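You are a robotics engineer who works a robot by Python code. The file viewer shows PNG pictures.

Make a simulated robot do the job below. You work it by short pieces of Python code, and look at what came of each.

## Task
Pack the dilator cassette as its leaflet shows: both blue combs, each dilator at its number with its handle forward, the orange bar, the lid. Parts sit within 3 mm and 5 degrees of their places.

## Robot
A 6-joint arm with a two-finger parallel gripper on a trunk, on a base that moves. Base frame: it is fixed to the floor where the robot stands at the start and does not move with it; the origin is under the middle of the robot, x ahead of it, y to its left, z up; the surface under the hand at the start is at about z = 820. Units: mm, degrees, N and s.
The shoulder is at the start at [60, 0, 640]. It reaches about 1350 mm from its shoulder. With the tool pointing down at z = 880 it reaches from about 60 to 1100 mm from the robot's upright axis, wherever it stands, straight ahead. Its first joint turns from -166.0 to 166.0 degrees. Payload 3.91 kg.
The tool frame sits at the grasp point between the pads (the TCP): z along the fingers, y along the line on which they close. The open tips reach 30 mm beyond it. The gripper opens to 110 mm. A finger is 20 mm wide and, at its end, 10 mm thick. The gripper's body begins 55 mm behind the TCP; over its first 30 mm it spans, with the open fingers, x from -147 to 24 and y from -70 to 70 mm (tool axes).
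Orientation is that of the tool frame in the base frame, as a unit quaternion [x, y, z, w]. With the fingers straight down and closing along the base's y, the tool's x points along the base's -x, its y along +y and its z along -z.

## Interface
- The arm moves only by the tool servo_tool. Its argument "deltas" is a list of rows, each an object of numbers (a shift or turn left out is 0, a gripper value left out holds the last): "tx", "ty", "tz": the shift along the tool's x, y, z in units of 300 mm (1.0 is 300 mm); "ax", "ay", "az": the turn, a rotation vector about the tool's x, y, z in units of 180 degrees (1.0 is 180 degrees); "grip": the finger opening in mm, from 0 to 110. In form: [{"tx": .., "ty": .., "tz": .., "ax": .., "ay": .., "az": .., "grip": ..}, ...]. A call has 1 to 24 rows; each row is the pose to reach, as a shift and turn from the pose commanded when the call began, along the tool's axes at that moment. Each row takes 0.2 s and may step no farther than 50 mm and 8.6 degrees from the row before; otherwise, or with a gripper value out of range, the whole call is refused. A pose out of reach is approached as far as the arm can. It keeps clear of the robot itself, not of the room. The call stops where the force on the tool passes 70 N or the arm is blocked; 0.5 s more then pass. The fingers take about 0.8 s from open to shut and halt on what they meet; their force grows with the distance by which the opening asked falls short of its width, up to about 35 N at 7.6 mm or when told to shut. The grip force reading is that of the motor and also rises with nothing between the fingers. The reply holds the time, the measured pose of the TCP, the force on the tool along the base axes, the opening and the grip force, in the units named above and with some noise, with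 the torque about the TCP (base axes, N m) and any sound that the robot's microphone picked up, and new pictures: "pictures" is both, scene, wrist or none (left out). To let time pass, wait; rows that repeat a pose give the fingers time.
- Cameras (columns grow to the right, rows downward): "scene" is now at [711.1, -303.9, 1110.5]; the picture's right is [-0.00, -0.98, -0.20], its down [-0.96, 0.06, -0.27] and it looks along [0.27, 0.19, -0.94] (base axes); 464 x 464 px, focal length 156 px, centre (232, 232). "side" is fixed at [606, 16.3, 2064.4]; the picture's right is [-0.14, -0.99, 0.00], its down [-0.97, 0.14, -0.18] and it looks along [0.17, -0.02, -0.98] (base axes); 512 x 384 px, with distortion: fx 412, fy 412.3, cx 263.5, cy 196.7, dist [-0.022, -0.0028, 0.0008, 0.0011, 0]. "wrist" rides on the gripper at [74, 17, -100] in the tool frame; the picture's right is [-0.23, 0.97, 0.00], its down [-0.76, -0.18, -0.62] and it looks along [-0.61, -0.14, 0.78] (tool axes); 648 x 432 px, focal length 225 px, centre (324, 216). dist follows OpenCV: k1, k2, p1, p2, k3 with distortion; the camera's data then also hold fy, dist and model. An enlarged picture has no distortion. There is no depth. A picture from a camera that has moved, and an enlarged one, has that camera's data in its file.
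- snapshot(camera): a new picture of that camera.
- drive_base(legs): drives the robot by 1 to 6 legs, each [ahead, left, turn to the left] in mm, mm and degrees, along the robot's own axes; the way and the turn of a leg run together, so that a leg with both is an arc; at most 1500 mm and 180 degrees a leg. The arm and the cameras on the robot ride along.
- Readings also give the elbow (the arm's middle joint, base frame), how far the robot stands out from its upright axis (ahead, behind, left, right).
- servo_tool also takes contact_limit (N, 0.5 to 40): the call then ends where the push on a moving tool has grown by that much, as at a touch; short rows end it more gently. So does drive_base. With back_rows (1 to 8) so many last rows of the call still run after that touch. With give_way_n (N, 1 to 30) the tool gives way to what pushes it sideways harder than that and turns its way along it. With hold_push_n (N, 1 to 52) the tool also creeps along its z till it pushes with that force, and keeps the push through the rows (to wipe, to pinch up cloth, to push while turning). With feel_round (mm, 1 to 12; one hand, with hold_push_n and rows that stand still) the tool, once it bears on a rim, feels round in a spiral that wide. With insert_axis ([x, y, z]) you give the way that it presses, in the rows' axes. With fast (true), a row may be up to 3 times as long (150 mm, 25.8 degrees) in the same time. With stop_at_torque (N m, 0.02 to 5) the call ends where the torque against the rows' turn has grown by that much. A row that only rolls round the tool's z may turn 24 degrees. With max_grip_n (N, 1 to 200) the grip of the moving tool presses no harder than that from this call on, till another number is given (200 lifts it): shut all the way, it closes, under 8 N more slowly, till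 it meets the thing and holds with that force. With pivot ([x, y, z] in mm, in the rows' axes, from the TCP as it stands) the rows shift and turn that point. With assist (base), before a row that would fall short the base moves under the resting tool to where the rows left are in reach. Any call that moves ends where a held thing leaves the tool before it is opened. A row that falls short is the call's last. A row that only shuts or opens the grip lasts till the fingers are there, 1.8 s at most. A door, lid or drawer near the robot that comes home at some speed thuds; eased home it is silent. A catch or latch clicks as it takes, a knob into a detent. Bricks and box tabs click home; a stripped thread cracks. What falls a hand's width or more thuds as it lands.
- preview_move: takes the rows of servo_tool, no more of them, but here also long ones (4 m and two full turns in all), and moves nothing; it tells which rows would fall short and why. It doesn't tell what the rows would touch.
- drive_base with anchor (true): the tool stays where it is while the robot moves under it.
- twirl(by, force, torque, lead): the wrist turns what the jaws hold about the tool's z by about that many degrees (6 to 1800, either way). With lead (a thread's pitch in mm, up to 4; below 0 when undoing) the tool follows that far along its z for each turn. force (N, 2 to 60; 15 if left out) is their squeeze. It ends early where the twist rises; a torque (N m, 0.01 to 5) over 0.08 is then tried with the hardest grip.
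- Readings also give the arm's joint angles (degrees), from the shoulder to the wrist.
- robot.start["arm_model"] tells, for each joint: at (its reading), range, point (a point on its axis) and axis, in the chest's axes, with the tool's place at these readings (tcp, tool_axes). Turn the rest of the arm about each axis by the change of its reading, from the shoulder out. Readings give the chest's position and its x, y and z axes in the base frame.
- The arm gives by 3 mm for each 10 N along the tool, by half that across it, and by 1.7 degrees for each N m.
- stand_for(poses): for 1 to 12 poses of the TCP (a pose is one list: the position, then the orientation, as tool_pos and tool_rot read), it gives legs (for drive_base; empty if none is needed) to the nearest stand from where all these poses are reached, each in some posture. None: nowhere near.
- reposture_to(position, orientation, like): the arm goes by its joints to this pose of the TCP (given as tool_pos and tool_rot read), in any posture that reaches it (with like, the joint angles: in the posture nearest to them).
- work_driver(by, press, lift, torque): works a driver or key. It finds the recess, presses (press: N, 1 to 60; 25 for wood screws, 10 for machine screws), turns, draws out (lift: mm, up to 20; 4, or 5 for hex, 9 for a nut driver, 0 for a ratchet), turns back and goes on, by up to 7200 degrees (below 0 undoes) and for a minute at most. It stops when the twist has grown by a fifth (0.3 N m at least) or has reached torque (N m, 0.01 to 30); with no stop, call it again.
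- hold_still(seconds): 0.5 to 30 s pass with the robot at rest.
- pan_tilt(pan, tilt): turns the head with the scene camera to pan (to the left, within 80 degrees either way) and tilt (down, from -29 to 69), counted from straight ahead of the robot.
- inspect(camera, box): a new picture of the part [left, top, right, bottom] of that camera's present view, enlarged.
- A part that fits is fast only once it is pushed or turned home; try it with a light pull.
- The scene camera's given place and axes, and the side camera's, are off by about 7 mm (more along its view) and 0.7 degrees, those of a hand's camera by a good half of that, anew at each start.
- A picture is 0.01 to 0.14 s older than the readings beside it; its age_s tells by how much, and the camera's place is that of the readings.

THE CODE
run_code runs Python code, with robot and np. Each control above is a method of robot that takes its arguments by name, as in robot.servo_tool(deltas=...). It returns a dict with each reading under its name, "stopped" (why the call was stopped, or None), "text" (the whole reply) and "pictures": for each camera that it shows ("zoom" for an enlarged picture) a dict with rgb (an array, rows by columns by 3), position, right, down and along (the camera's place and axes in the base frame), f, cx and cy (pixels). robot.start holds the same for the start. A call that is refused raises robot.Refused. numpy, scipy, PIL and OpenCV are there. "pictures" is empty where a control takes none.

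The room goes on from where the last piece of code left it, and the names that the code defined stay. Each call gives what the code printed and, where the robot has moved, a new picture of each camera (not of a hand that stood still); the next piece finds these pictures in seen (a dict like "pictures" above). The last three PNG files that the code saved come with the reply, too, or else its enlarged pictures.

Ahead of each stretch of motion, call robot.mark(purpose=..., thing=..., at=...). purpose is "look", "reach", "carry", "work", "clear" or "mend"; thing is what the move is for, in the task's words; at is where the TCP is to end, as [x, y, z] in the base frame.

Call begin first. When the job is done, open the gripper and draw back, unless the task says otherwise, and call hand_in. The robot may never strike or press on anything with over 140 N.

Request:
begin()

```text
The code runs in /workdir/runs/start0.
time: 0.0
tool_pos: [574.9, -321.5, 1066.1]
tool_rot: [0.0, 1.0, 0.001, 0.0]
wrist_force: [-0.3, 0.5, 0.2]
torque: [0.03, 0.01, 0.02]
opening: 109.9
grasp_force: 0.0
joint angles: [32.0, 0.9, 0.0, 89.5, 0.1, 89.4, -32.0]
elbow: [106.1, -32.9, 1231.2]
robot x, y, heading: [-4.2, 2.0, 0.1]
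stands out: [724.0, 305.0, 305.0, 391.0]
chest position: [60.0, -1.2, 639.3]
chest axes: [[1.0, 0.0, -0.0028], [0.0, 1.0, 0.0011], [0.0028, -0.0011, 1.0]]
head pan, tilt: [11.5, -16.0]
at 0 s; pictures: scene, wrist, side
```

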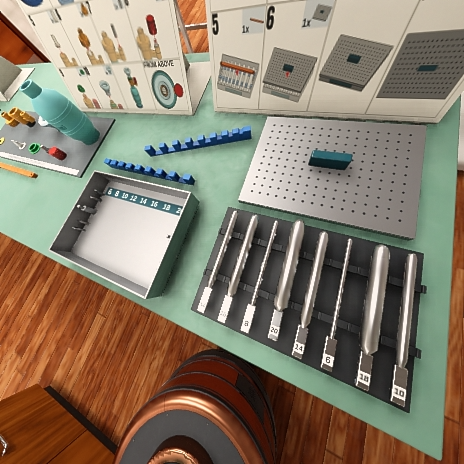

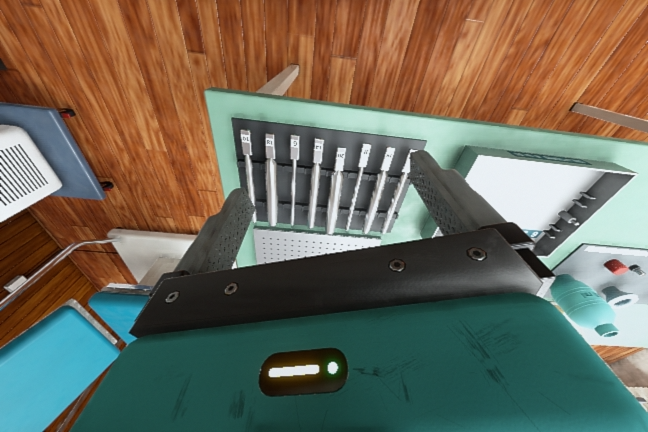

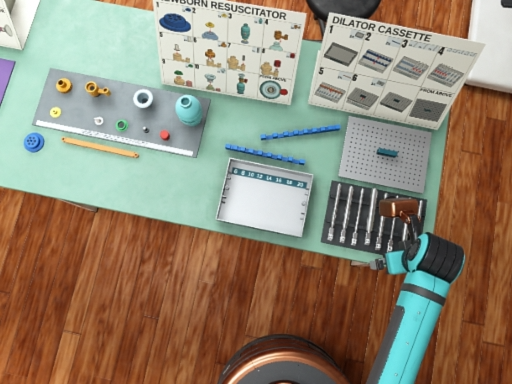

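```python
from PIL import Image
import cv2
print(robot.start.keys())
print(robot.start['arm_model'])
def insp(cam,box,name=None):
    r=robot.inspect(camera=cam,box=box)
    p=r['pictures']['zoom']
    if name: Image.fromarray(p['rgb']).save(name)
    return p
p=insp('side',[305,5,490,135],'a.png')
print({k:(v if k!='rgb' else v.shape) for k,v in p.items()})
p=insp('side',[320,20,410,90],'b.png')
p=insp('side',[385,30,485,100],'c.png')
for k,v in robot.start['pictures'].items(): print(k,{a:(b if a!='rgb' else b.shape) for a,b in v.items()})
```

```text
dict_keys(['stopped', 'text', 'time', 'tool_pos', 'tool_rot', 'wrist_force', 'torque', 'opening', 'grasp_force', 'joint angles', 'elbow', 'robot x, y, heading', 'stands out', 'chest position', 'chest axes', 'head pan, tilt', 'pictures', 'arm_model'])
{'at': [32.03, 0.93, 0.0, 89.53, 0.05, 89.44, -32.01], 'range': [[-164.0, 164.0], [-84.0, 118.0], [0.0, 0.0], [2.0, 147.0], [-164.0, 164.0], [-115.0, 115.0], [-172.0, 172.0]], 'point': [[-1.4, 0.6, -149.3], [-1.8, 0.7, 0.7], [0.2, -0.6, 178.5], [43.9, -28.2, 592.8], [192.6, -121.2, 638.2], [508.0, -318.5, 636.3], [508.4, -318.6, 566.3]], 'axis': [[0.0028, -0.0011, -1.0], [0.5303, 0.8478, 0.0005], [0.0, 0.0, 0.0], [0.5303, 0.8478, 0.0005], [0.8478, -0.5303, -0.0051], [0.5303, 0.8478, 0.0015], [0.0048, -0.0013, -1.0]], 'slides': [False, False, False, False, False, False, False], 'tcp': [509.0, -318.8, 431.3], 'tool_axes': [[-1.0, 0.0004, -0.0048], [0.0004, 1.0, -0.0013], [0.0048, -0.0013, -1.0]]}
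{'position': array([ 606. ,   16.3, 2064.4]), 'right': array([-0.1383, -0.9904,  0.    ]), 'down': array([-0.9749,  0.1362, -0.1763]), 'along': array([ 0.1746, -0.0244, -0.9843]), 'f': 1125.0, 'cx': -113.5, 'cy': 541.1, 'age_s': 0.034, 'rgb': (384, 512, 3)}
scene {'position': array([ 711.1, -303.9, 1110.5]), 'right': array([-5.000e-04, -9.797e-01, -2.005e-01]), 'down': array([-0.9615,  0.0556, -0.269 ]), 'along': array([ 0.2747,  0.1926, -0.942 ]), 'f': 155.5, 'cx': 232.0, 'cy': 232.0, 'age_s': 0.048, 'rgb': (464, 464, 3)}
wrist {'position': array([ 501.7, -303.8, 1167.8]), 'right': array([0.2281, 0.9737, 0.0014]), 'down': array([ 0.7621, -0.1794,  0.6221]), 'along': array([ 0.6059, -0.1408, -0.783 ]), 'f': 225.2, 'cx': 324.0, 'cy': 216.0, 'age_s': 0.027, 'rgb': (432, 648, 3)}
side {'position': array([ 606. ,   16.3, 2064.4]), 'right': array([-0.1383, -0.9904,  0.    ]), 'down': array([-0.9749,  0.1362, -0.1763]), 'along': array([ 0.1746, -0.0244, -0.9843]), 'f': 412.0, 'cx': 263.5, 'cy': 196.7, 'fy': 412.3, 'dist': array([-0.022 , -0.0028,  0.0008,  0.0011,  0.    ]), 'model': 'radial', 'age_s': 0.034, 'rgb': (384, 512, 3)}
at 0 s; pictures: a.png, b.png, c.png
```

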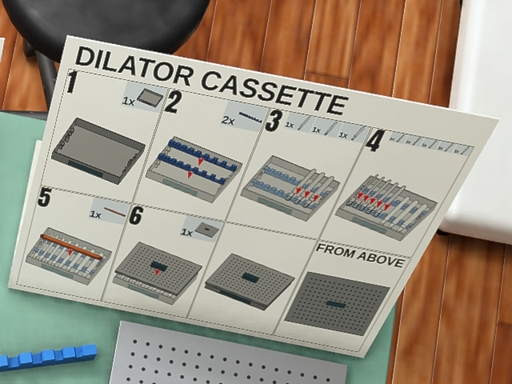

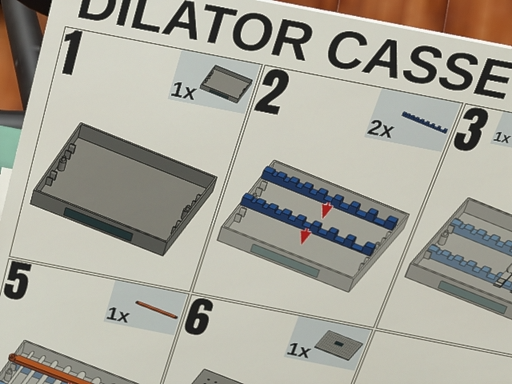

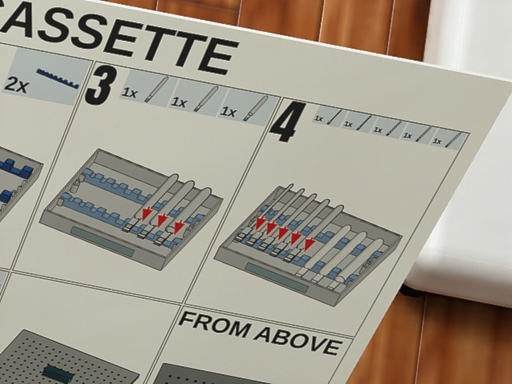

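```python
def big(p,name,s=2):
    Image.fromarray(p['rgb']).resize((p['rgb'].shape[1]*s,p['rgb'].shape[0]*s),Image.LANCZOS).save(name)
big(insp('side',[352,42,398,77]),'a.png')
big(insp('side',[388,48,434,83]),'b.png')
big(insp('side',[422,56,468,91]),'c.png')
```

```text
at 0 s; pictures: a.png, b.png, c.png
```

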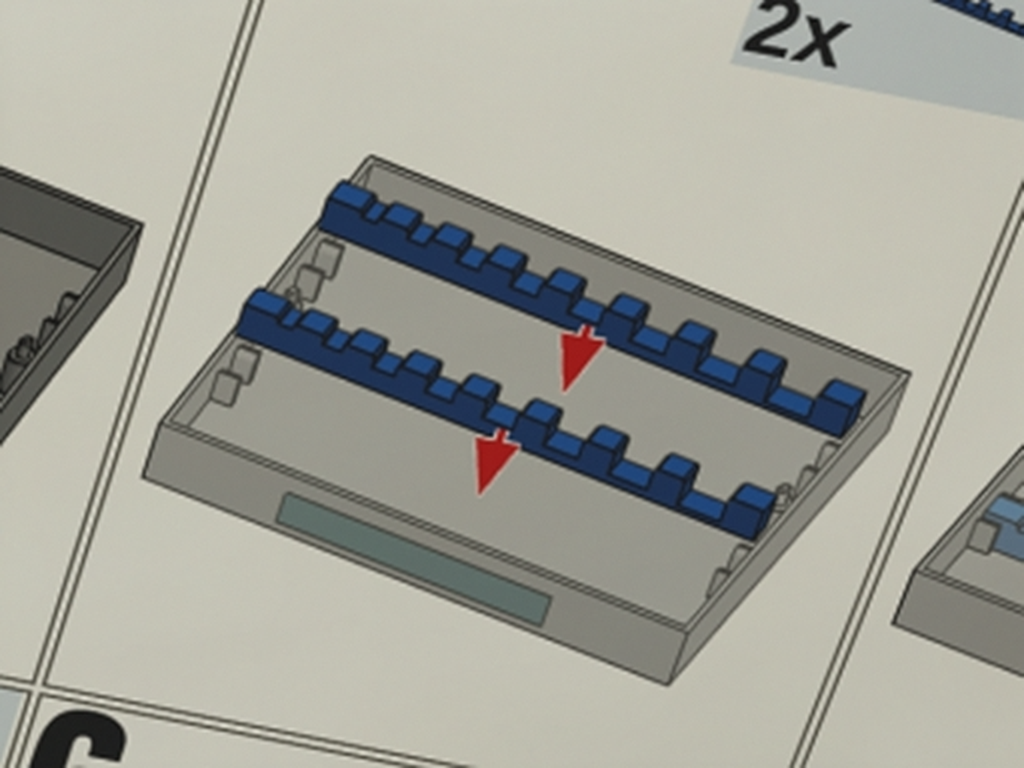

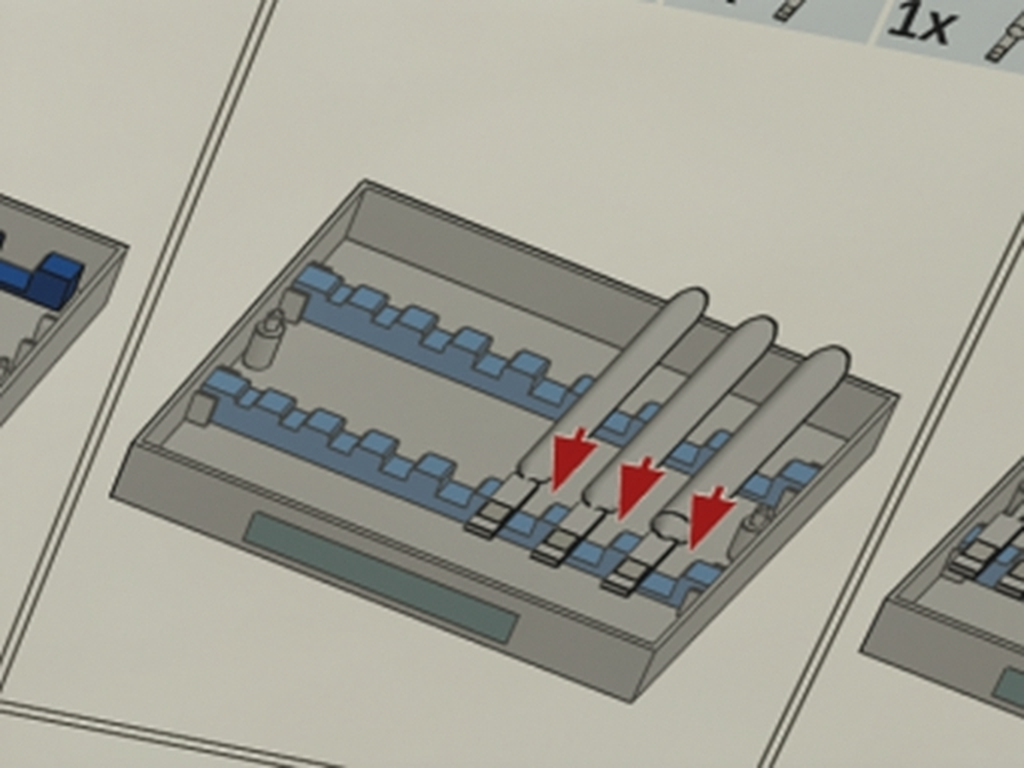

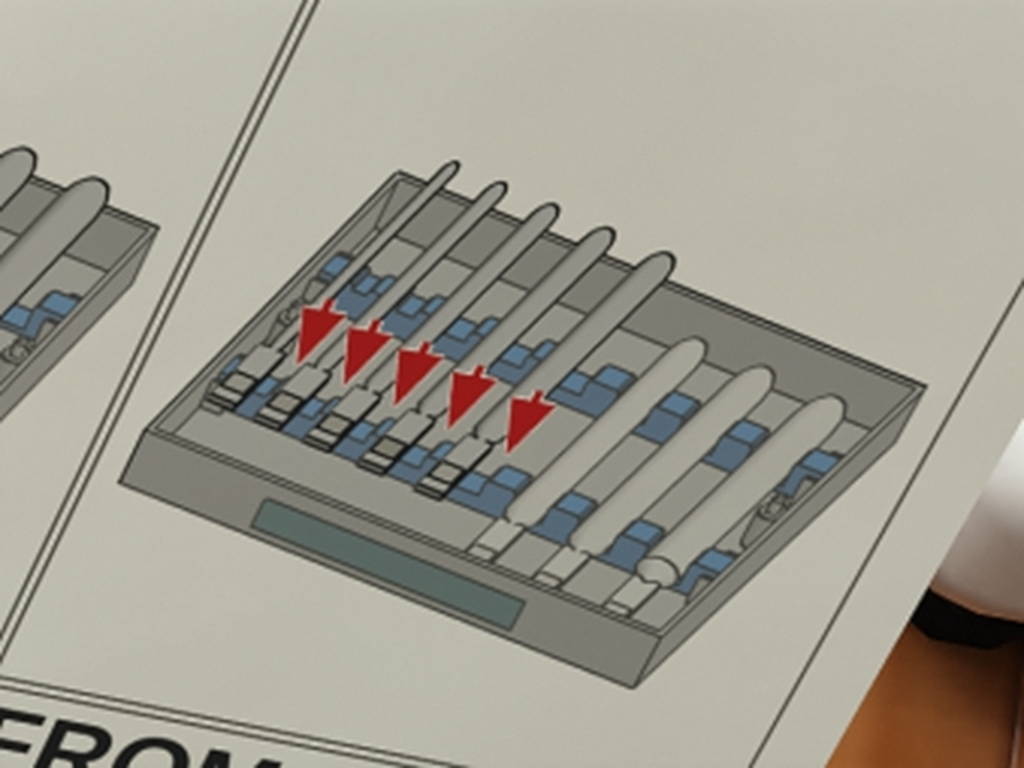

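```python
big(insp('scene',[205,35,275,105]),'a.png')
big(insp('scene',[255,35,325,105]),'b.png')
big(insp('scene',[310,0,464,154]),'c.png')
```

```text
at 0 s; pictures: a.png, b.png, c.png
```

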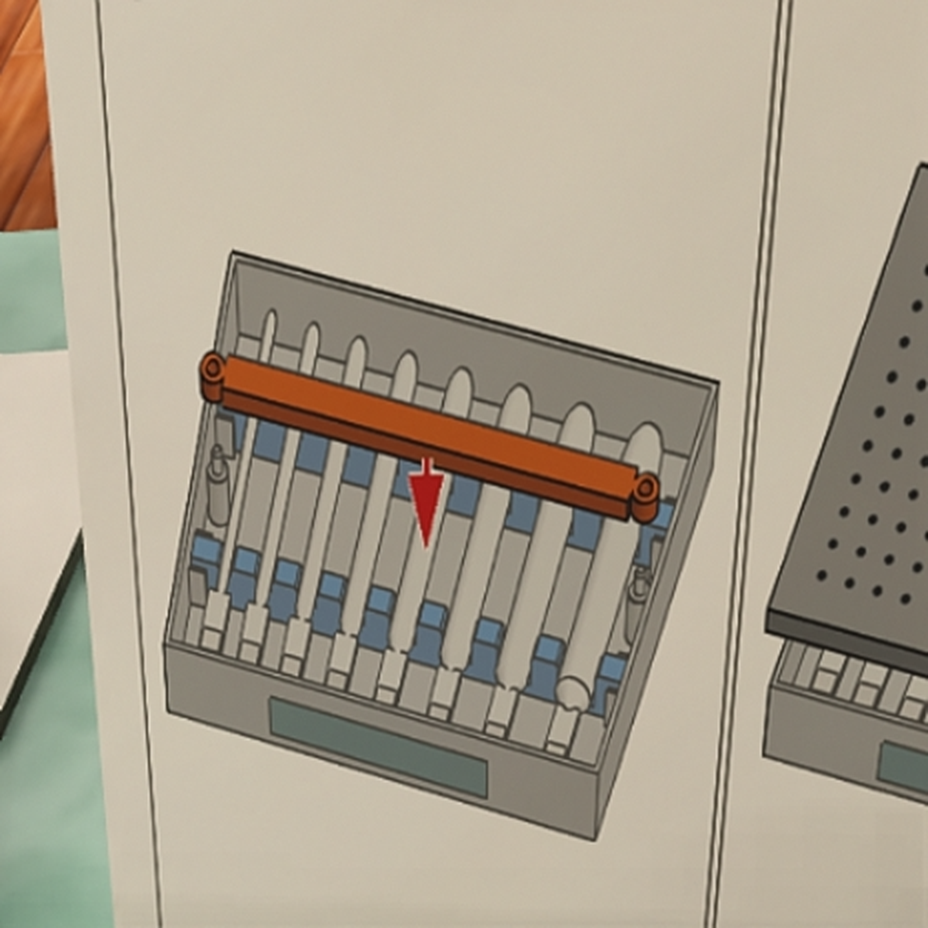

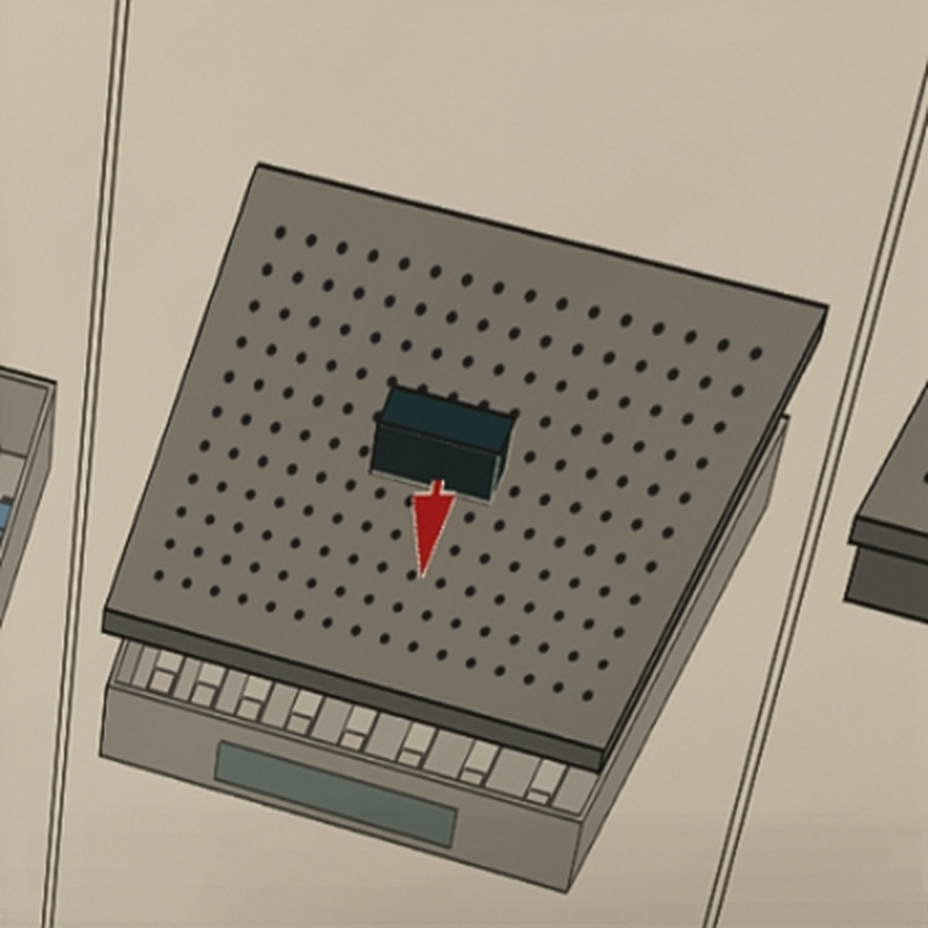

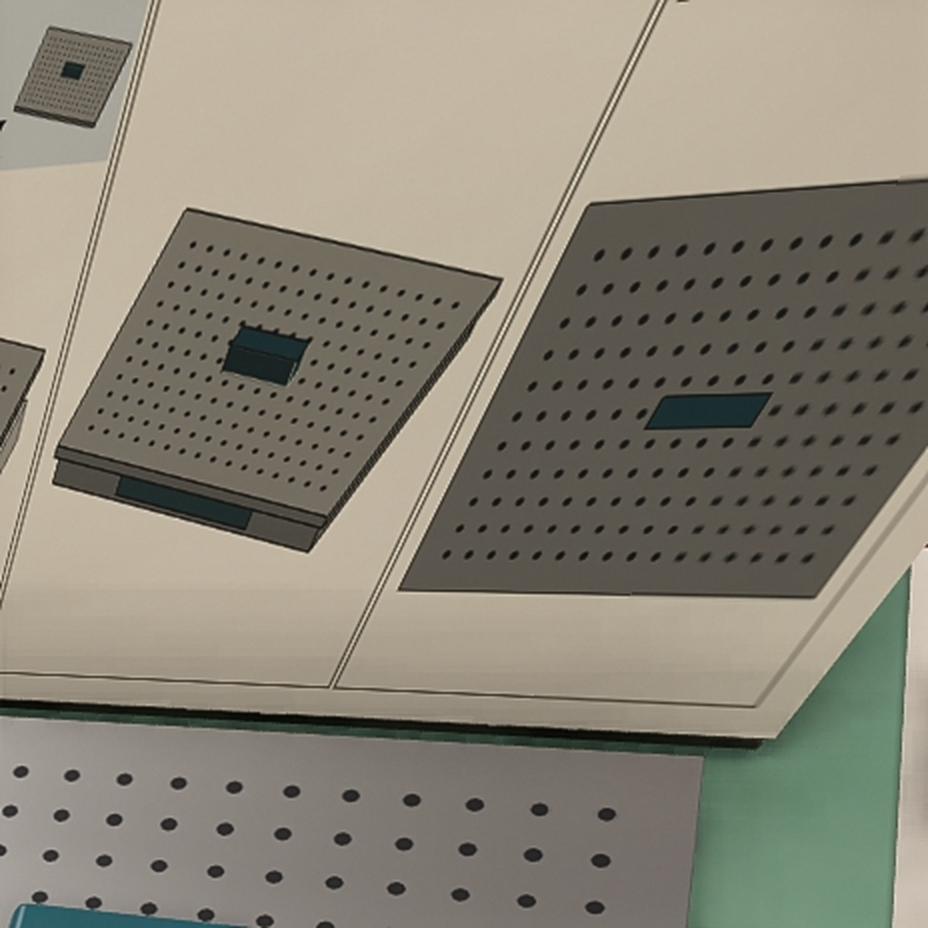

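```python
P={}
P['sc_cas']=insp('scene',[40,150,210,320]);big(P['sc_cas'],'a.png')
P['sc_comb']=insp('scene',[95,80,265,250]);big(P['sc_comb'],'b.png')
P['sc_dil']=insp('scene',[185,185,435,435]);big(P['sc_dil'],'c.png')
```

```text
at 0 s; pictures: a.png, b.png, c.png
```

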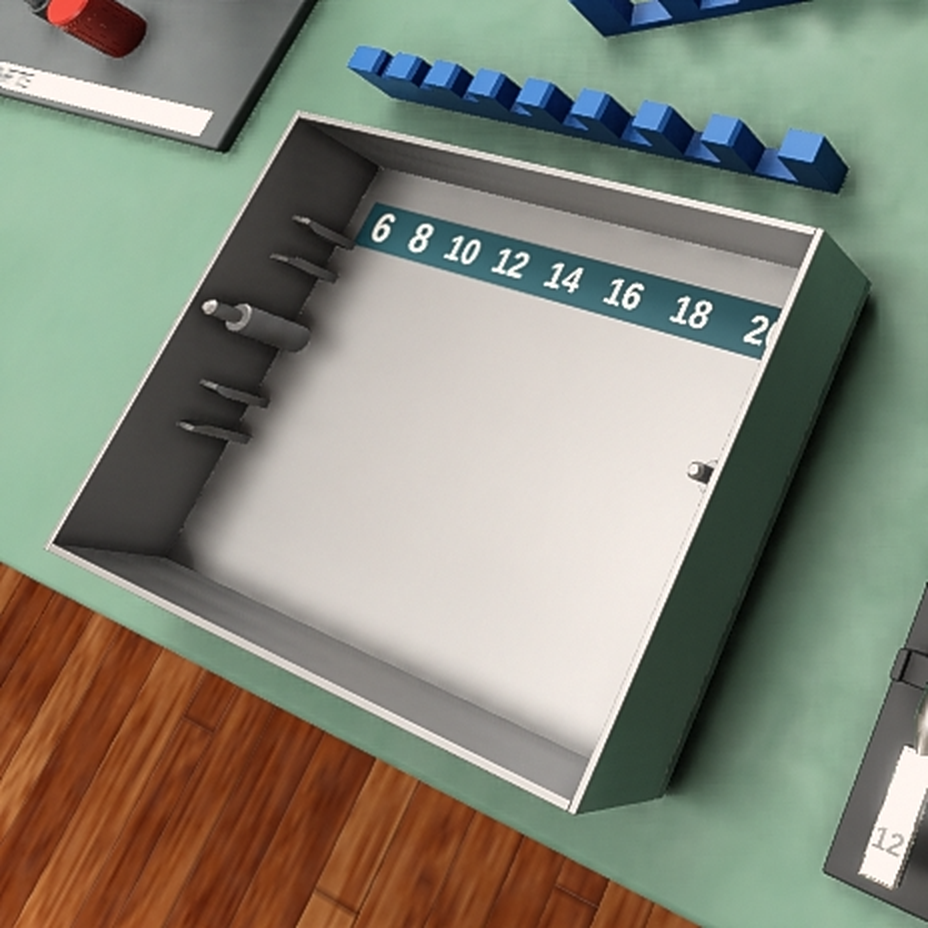

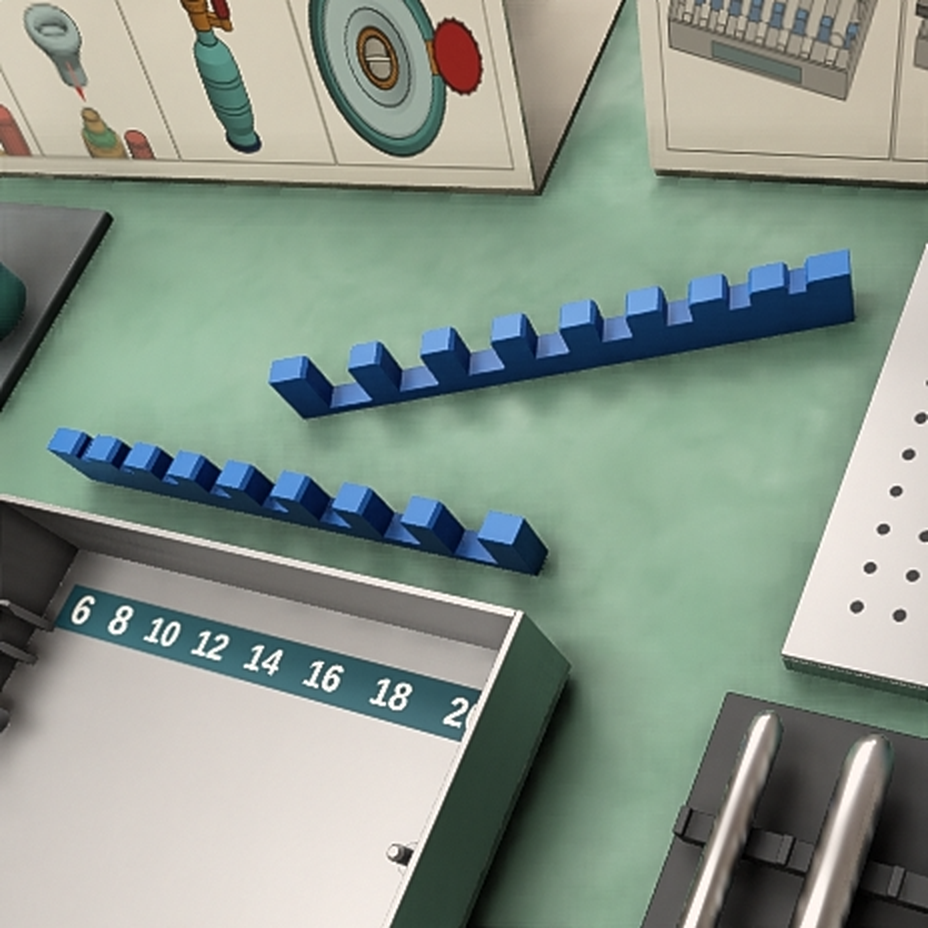

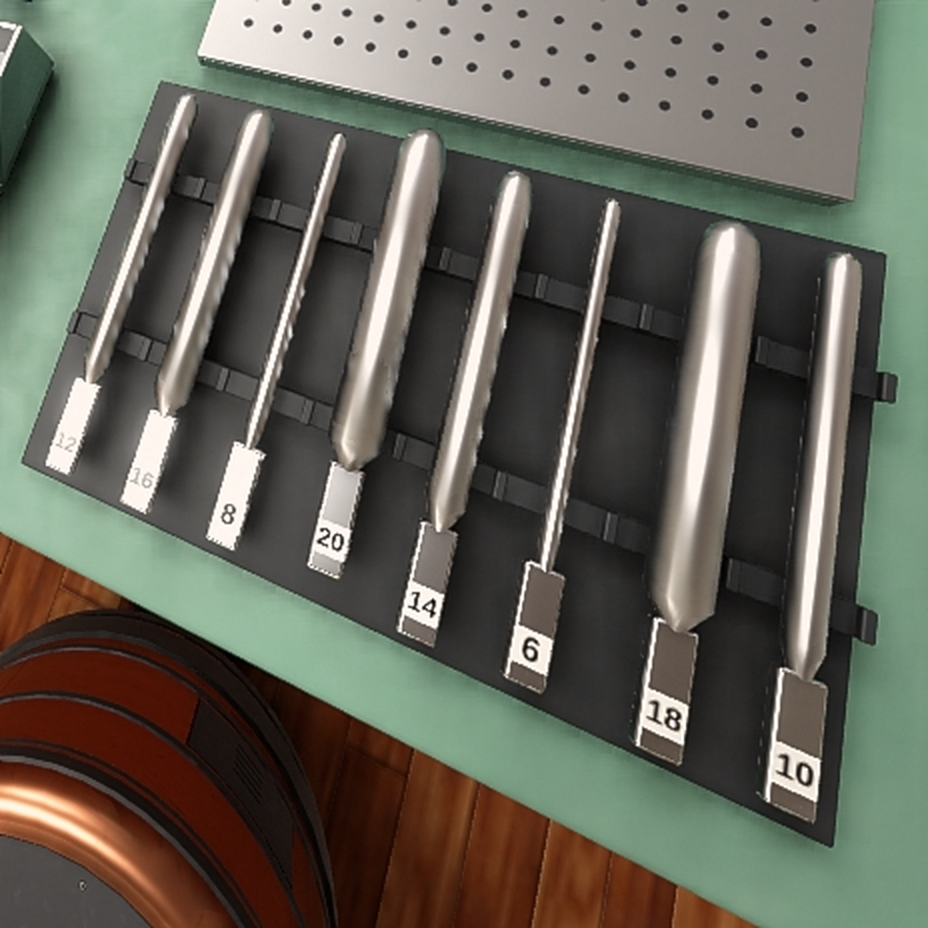

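```python
P['sd_cas']=insp('side',[205,150,325,240]);big(P['sd_cas'],'a.png')
P['sd_comb']=insp('side',[218,100,348,197]);big(P['sd_comb'],'b.png')
P['sd_bar']=insp('side',[50,110,150,185]);big(P['sd_bar'],'c.png')
```

```text
at 0 s; pictures: a.png, b.png, c.png
```

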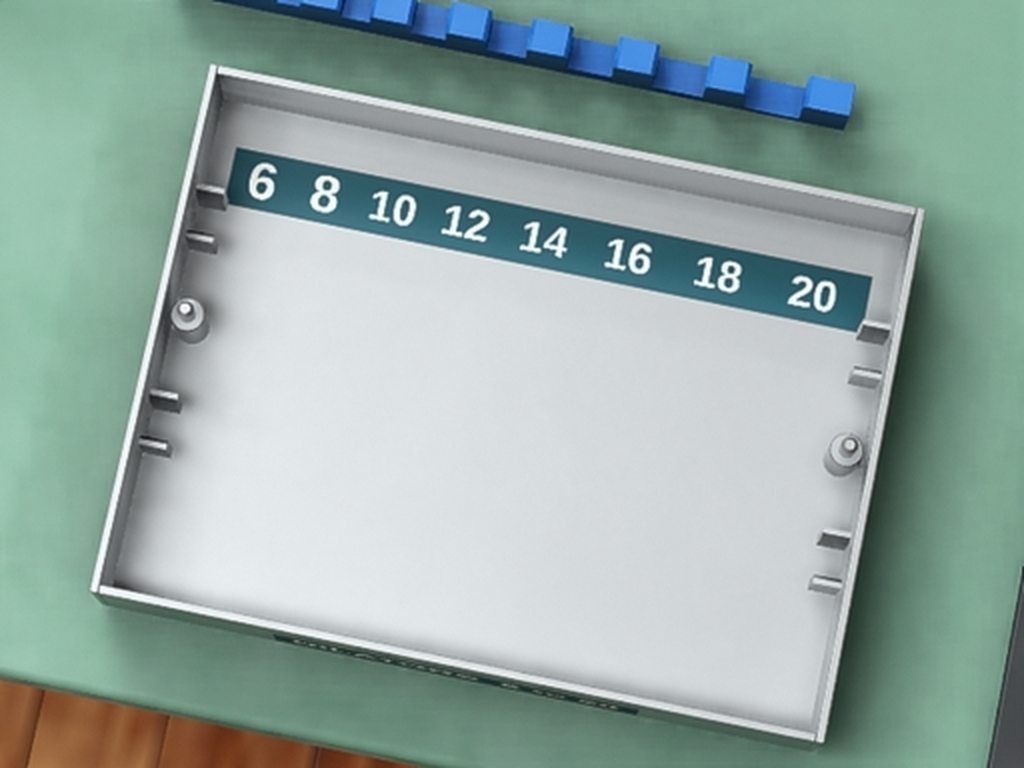

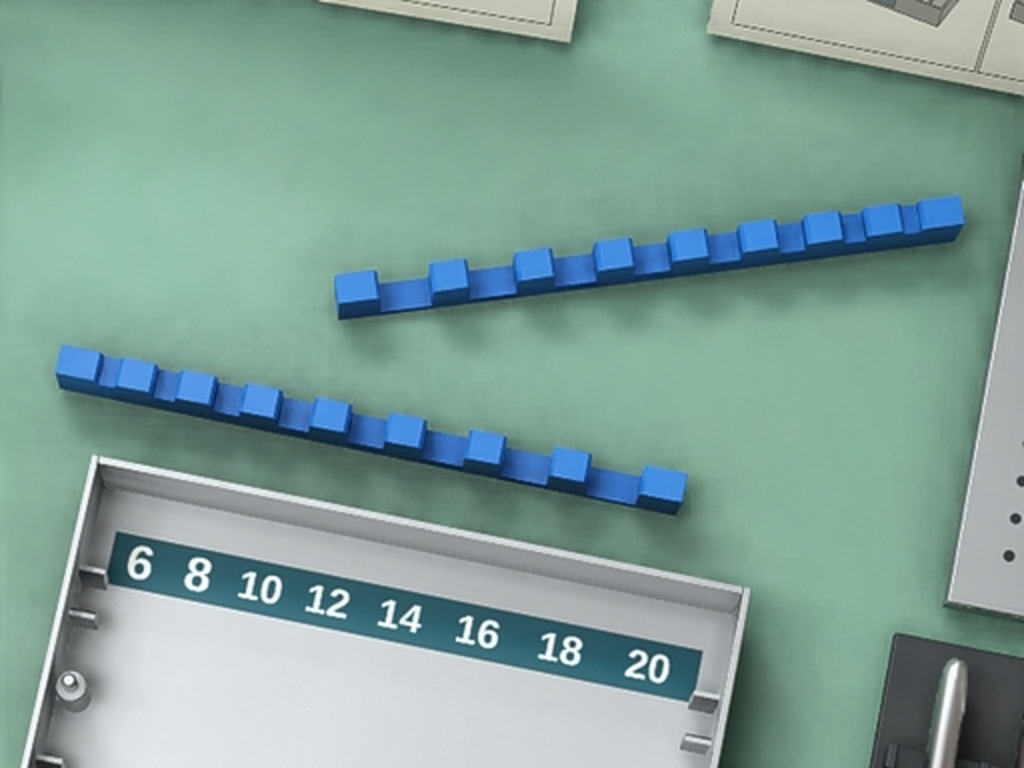

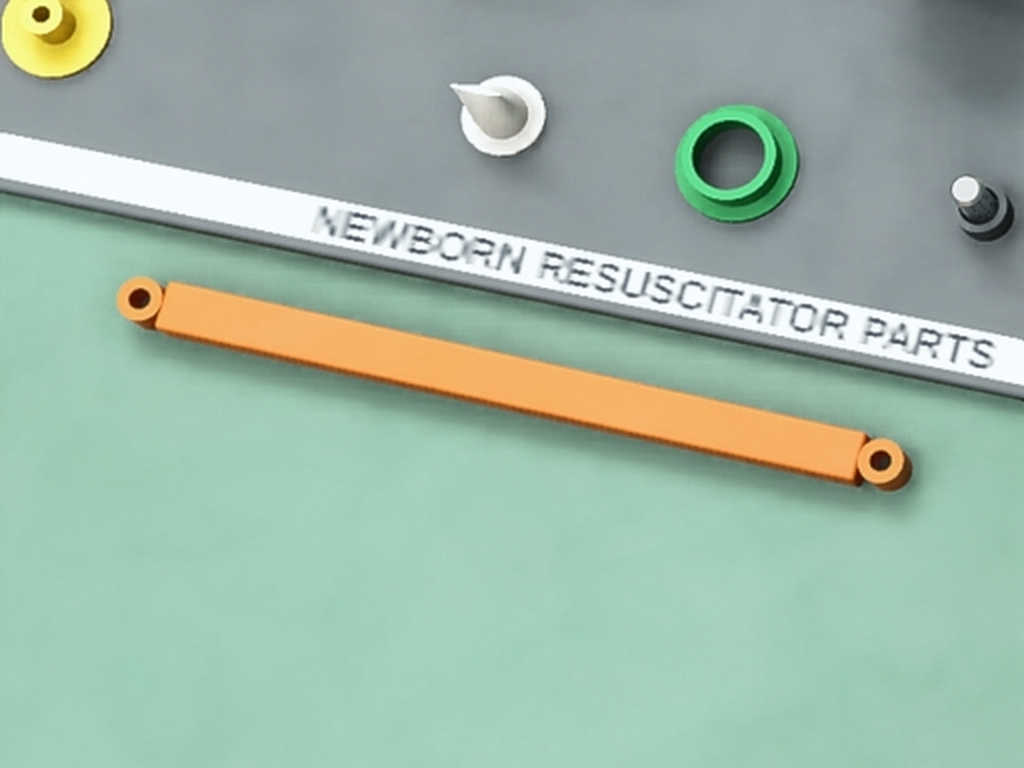

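```python
P['sd_hand']=insp('side',[330,180,480,293]);big(P['sd_hand'],'a.png')
P['sd_lid']=insp('side',[325,108,445,198]);big(P['sd_lid'],'b.png')
r=robot.snapshot(camera='wrist'); big(r['pictures']['wrist'],'c.png')
print(r['text'])
```

```text
taken
at 0 s; pictures: a.png, b.png, c.png
```

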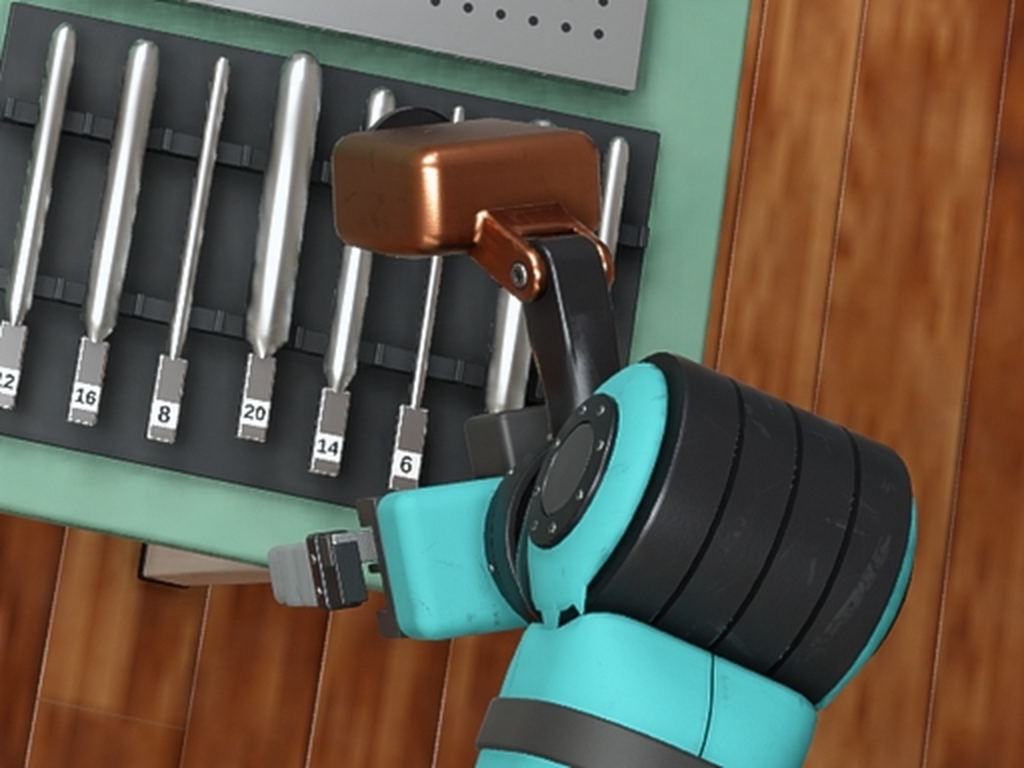

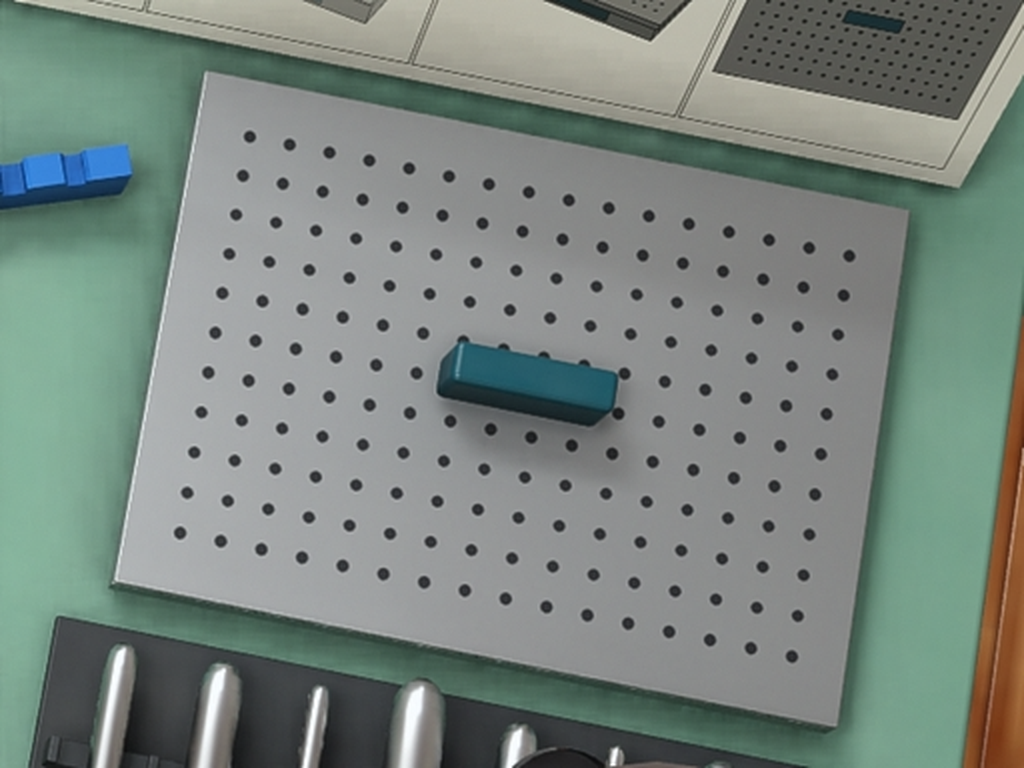

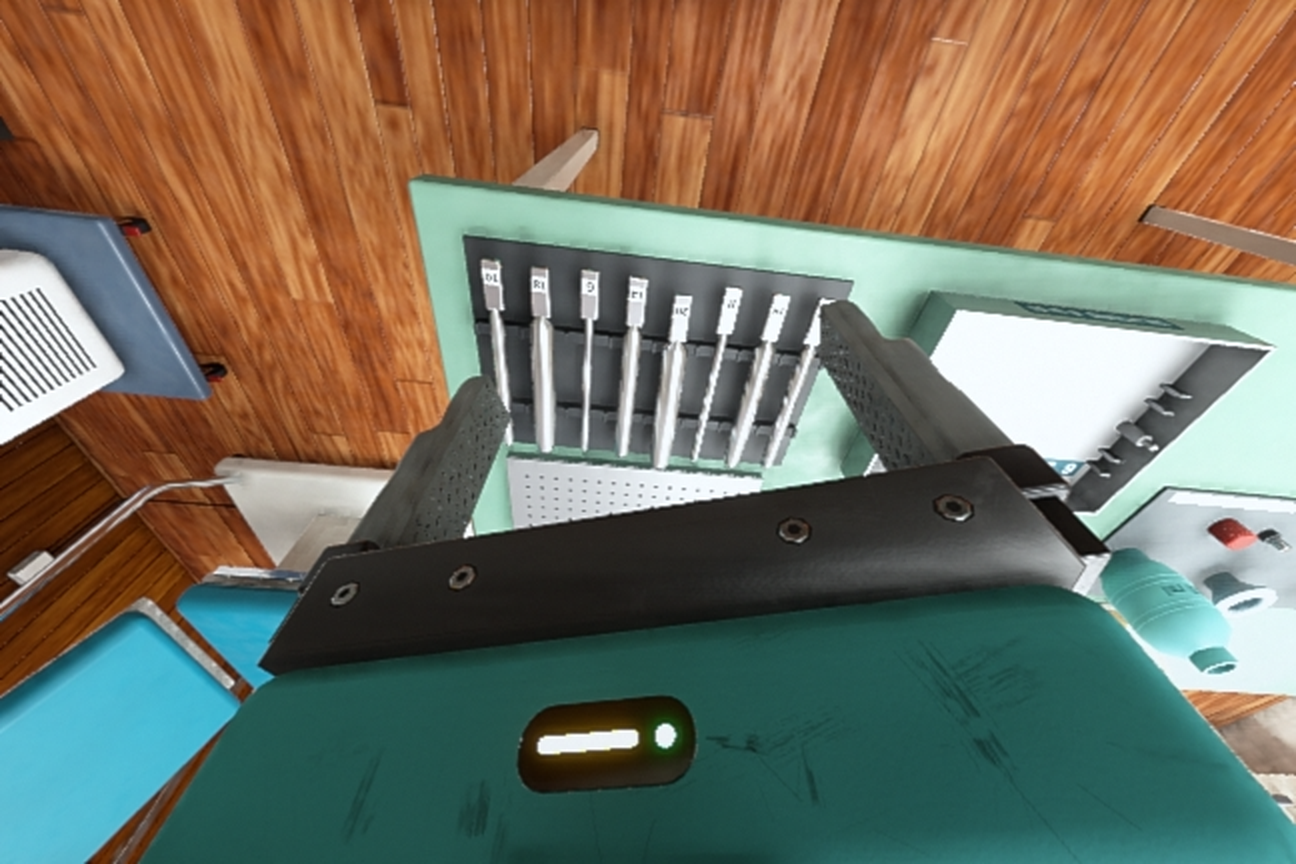

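```python
import time, pickle
from scipy.spatial.transform import Rotation as Rot, Slerp
from scipy.optimize import least_squares
np.set_printoptions(precision=2,suppress=True,linewidth=160)
SZ={'scene':(464,464),'side':(512,384),'wrist':(648,432)}
F0={'scene':(155.5,232,232),'side':(412.,263.5,196.7),'wrist':(225.2,324,216)}
t=time.time()
for b in ([0,0,116,116],[116,116,232,232],[232,232,348,348],[100,100,177,177]):
    p=insp('scene',b); print(b,p['f'],p['cx'],p['cy'],p['position'],p['along'],p['rgb'].shape)
for b in ([0,0,128,96],[256,192,384,288]):
    p=insp('side',b); print(b,p['f'],p['cx'],p['cy'],p['position'],p['rgb'].shape)
for b in ([0,0,162,108],[324,216,486,324]):
    p=insp('wrist',b); print(b,p['f'],p['cx'],p['cy'],p['position'],p['rgb'].shape)
print(time.time()-t)
print(robot.inspect(camera='wrist',box=[0,0,162,108]).keys())
Image.new('RGB',(8,8)).save('a.png')
```

```text
[0, 0, 116, 116] 622.0 928.0 928.0 [ 711.1 -303.9 1110.5] [ 0.27  0.19 -0.94] (464, 464, 3)
[116, 116, 232, 232] 622.0 464.0 464.0 [ 711.1 -303.9 1110.5] [ 0.27  0.19 -0.94] (464, 464, 3)
[232, 232, 348, 348] 622.0 0.0 0.0 [ 711.1 -303.9 1110.5] [ 0.27  0.19 -0.94] (464, 464, 3)
[100, 100, 177, 177] 937.0 795.4 795.4 [ 711.1 -303.9 1110.5] [ 0.27  0.19 -0.94] (464, 464, 3)
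[0, 0, 128, 96] 1593.8 1038.9 775.3 [ 606.    16.3 2064.4] (384, 512, 3)
[256, 192, 384, 288] 1646.1 29.8 18.9 [ 606.    16.3 2064.4] (384, 512, 3)
[0, 0, 162, 108] 900.7 1296.0 864.0 [ 501.7 -303.8 1167.8] (432, 648, 3)
[324, 216, 486, 324] 900.7 0.0 0.0 [ 501.7 -303.8 1167.8] (432, 648, 3)
9.643861770629883
dict_keys(['stopped', 'text', '4.00 times; it has an f, cx and cy of its own', 'pictures'])
at 0 s; pictures: a.png
```

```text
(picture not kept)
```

```python
S=6
TILE={'scene':(78,78),'side':(86,64),'wrist':(108,72)}
def camR(p):
    M=np.array([p['right'],p['down'],p['along']],float).T
    U,_,Vt=np.linalg.svd(M); return U@Vt
LAST={'r':robot.start}
def mosaic(cam,box):
    f0,cx0,cy0=F0[cam]; tw,th=TILE[cam]; W,H=SZ[cam]
    l,t,r,b=[int(v) for v in box]; l=max(l,0);t=max(t,0);r=min(r,W);b=min(b,H)
    F=f0*S; CX=(cx0-l)*S; CY=(cy0-t)*S
    out=np.zeros(((b-t)*S,(r-l)*S,3),np.uint8)
    ov=4
    nx=max(1,int(np.ceil((r-l-ov)/(tw-ov)))); ny=max(1,int(np.ceil((b-t-ov)/(th-ov))))
    xs=np.linspace(l,max(l,r-tw),nx).round().astype(int); ys=np.linspace(t,max(t,b-th),ny).round().astype(int)
    poss=[];Rs=[]
    for y in ys:
        for x in xs:
            x=min(x,W-tw); y=min(y,H-th)
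            p=robot.inspect(camera=cam,box=[int(x),int(y),int(x+tw),int(y+th)])['pictures']['zoom']
            k=F/p['f']
            A=np.array([[k,0,k*(0.5-p['cx'])+CX-0.5],[0,k,k*(0.5-p['cy'])+CY-0.5]])
            w=cv2.warpAffine(p['rgb'],A,(out.shape[1],out.shape[0]),flags=cv2.INTER_CUBIC,borderMode=cv2.BORDER_REPLICATE)
            m0=np.zeros(p['rgb'].shape[:2],np.uint8); m0[2:-2,2:-2]=1
            m=cv2.warpAffine(m0,A,(out.shape[1],out.shape[0]),flags=cv2.INTER_NEAREST)>0
            out[m]=w[m]; poss.append(p['position']); Rs.append(camR(p))
    return dict(rgb=out,f=F,cx=CX,cy=CY,position=np.mean(poss,0),R=Rot.from_matrix(Rs).mean().as_matrix(),cam=cam,spread=np.ptp(poss,axis=0),
                tp=np.array(LAST['r']['tool_pos'],float),tq=np.array(LAST['r']['tool_rot'],float))
V={}
t=time.time()
V['sd0']=mosaic('side',[10,90,460,275])
V['sc0']=mosaic('scene',[0,90,440,425])
V['wr0']=mosaic('wrist',[195,80,648,290])
print(time.time()-t)
for k in V: print(k,V[k]['rgb'].shape,V[k]['spread'])
pickle.dump(V,open('V.pkl','wb'))
def show(v,name,box=None,s=None,grid=True,pts=None,lines=None):
    im=v['rgb']
    if box is None: box=[0,0,im.shape[1],im.shape[0]]
    l,t,r,b=[int(x) for x in box]
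    if s is None: s=min(1400/(r-l),1100/(b-t))
    A=np.array([[s,0,s*(0.5-l)-0.5],[0,s,s*(0.5-t)-0.5]])
    src=im if s>=0.8 else cv2.GaussianBlur(im,(0,0),0.4/s)
    o=cv2.warpAffine(src,A,(int((r-l)*s),int((b-t)*s)),flags=cv2.INTER_CUBIC)
    if grid:
        st=min([q for q in (5,10,20,50,100,200,500) if q*s>=70])
        for x in range((l//st+1)*st,r,st):
            X=int((x-l)*s); cv2.line(o,(X,0),(X,8),(255,255,0),1); cv2.putText(o,str(x),(X-14,20),0,0.4,(255,0,255),1,cv2.LINE_AA)
        for y in range((t//st+1)*st,b,st):
            Y=int((y-t)*s); cv2.line(o,(0,Y),(8,Y),(255,255,0),1); cv2.putText(o,str(y),(10,Y+4),0,0.4,(255,0,255),1,cv2.LINE_AA)
    def q(u): return (int(round(((u[0]-l)*s-0.5)*16)),int(round(((u[1]-t)*s-0.5)*16)))
    if pts is not None:
        for u in pts:
            if np.all(np.abs(u)<1e5): cv2.circle(o,q(u),40,(255,0,0),1,cv2.LINE_AA,4)
    if lines is not None:
        for u,w in lines:
            if np.all(np.abs(u)<1e5) and np.all(np.abs(w)<1e5): cv2.line(o,q(u),q(w),(255,0,0),1,cv2.LINE_AA,4)
    if name: Image.fromarray(o).save(name)
    return o
show(V['sd0'],'a.png');show(V['sc0'],'b.png');_=show(V['wr0'],'c.png')
```

```text
73.54731845855713
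sd0 (1110, 2700, 3) [0. 0. 0.]
sc0 (2010, 2640, 3) [0. 0. 0.]
wr0 (1260, 2718, 3) [0. 0. 0.]
at 0 s; pictures: a.png, b.png, c.png
```

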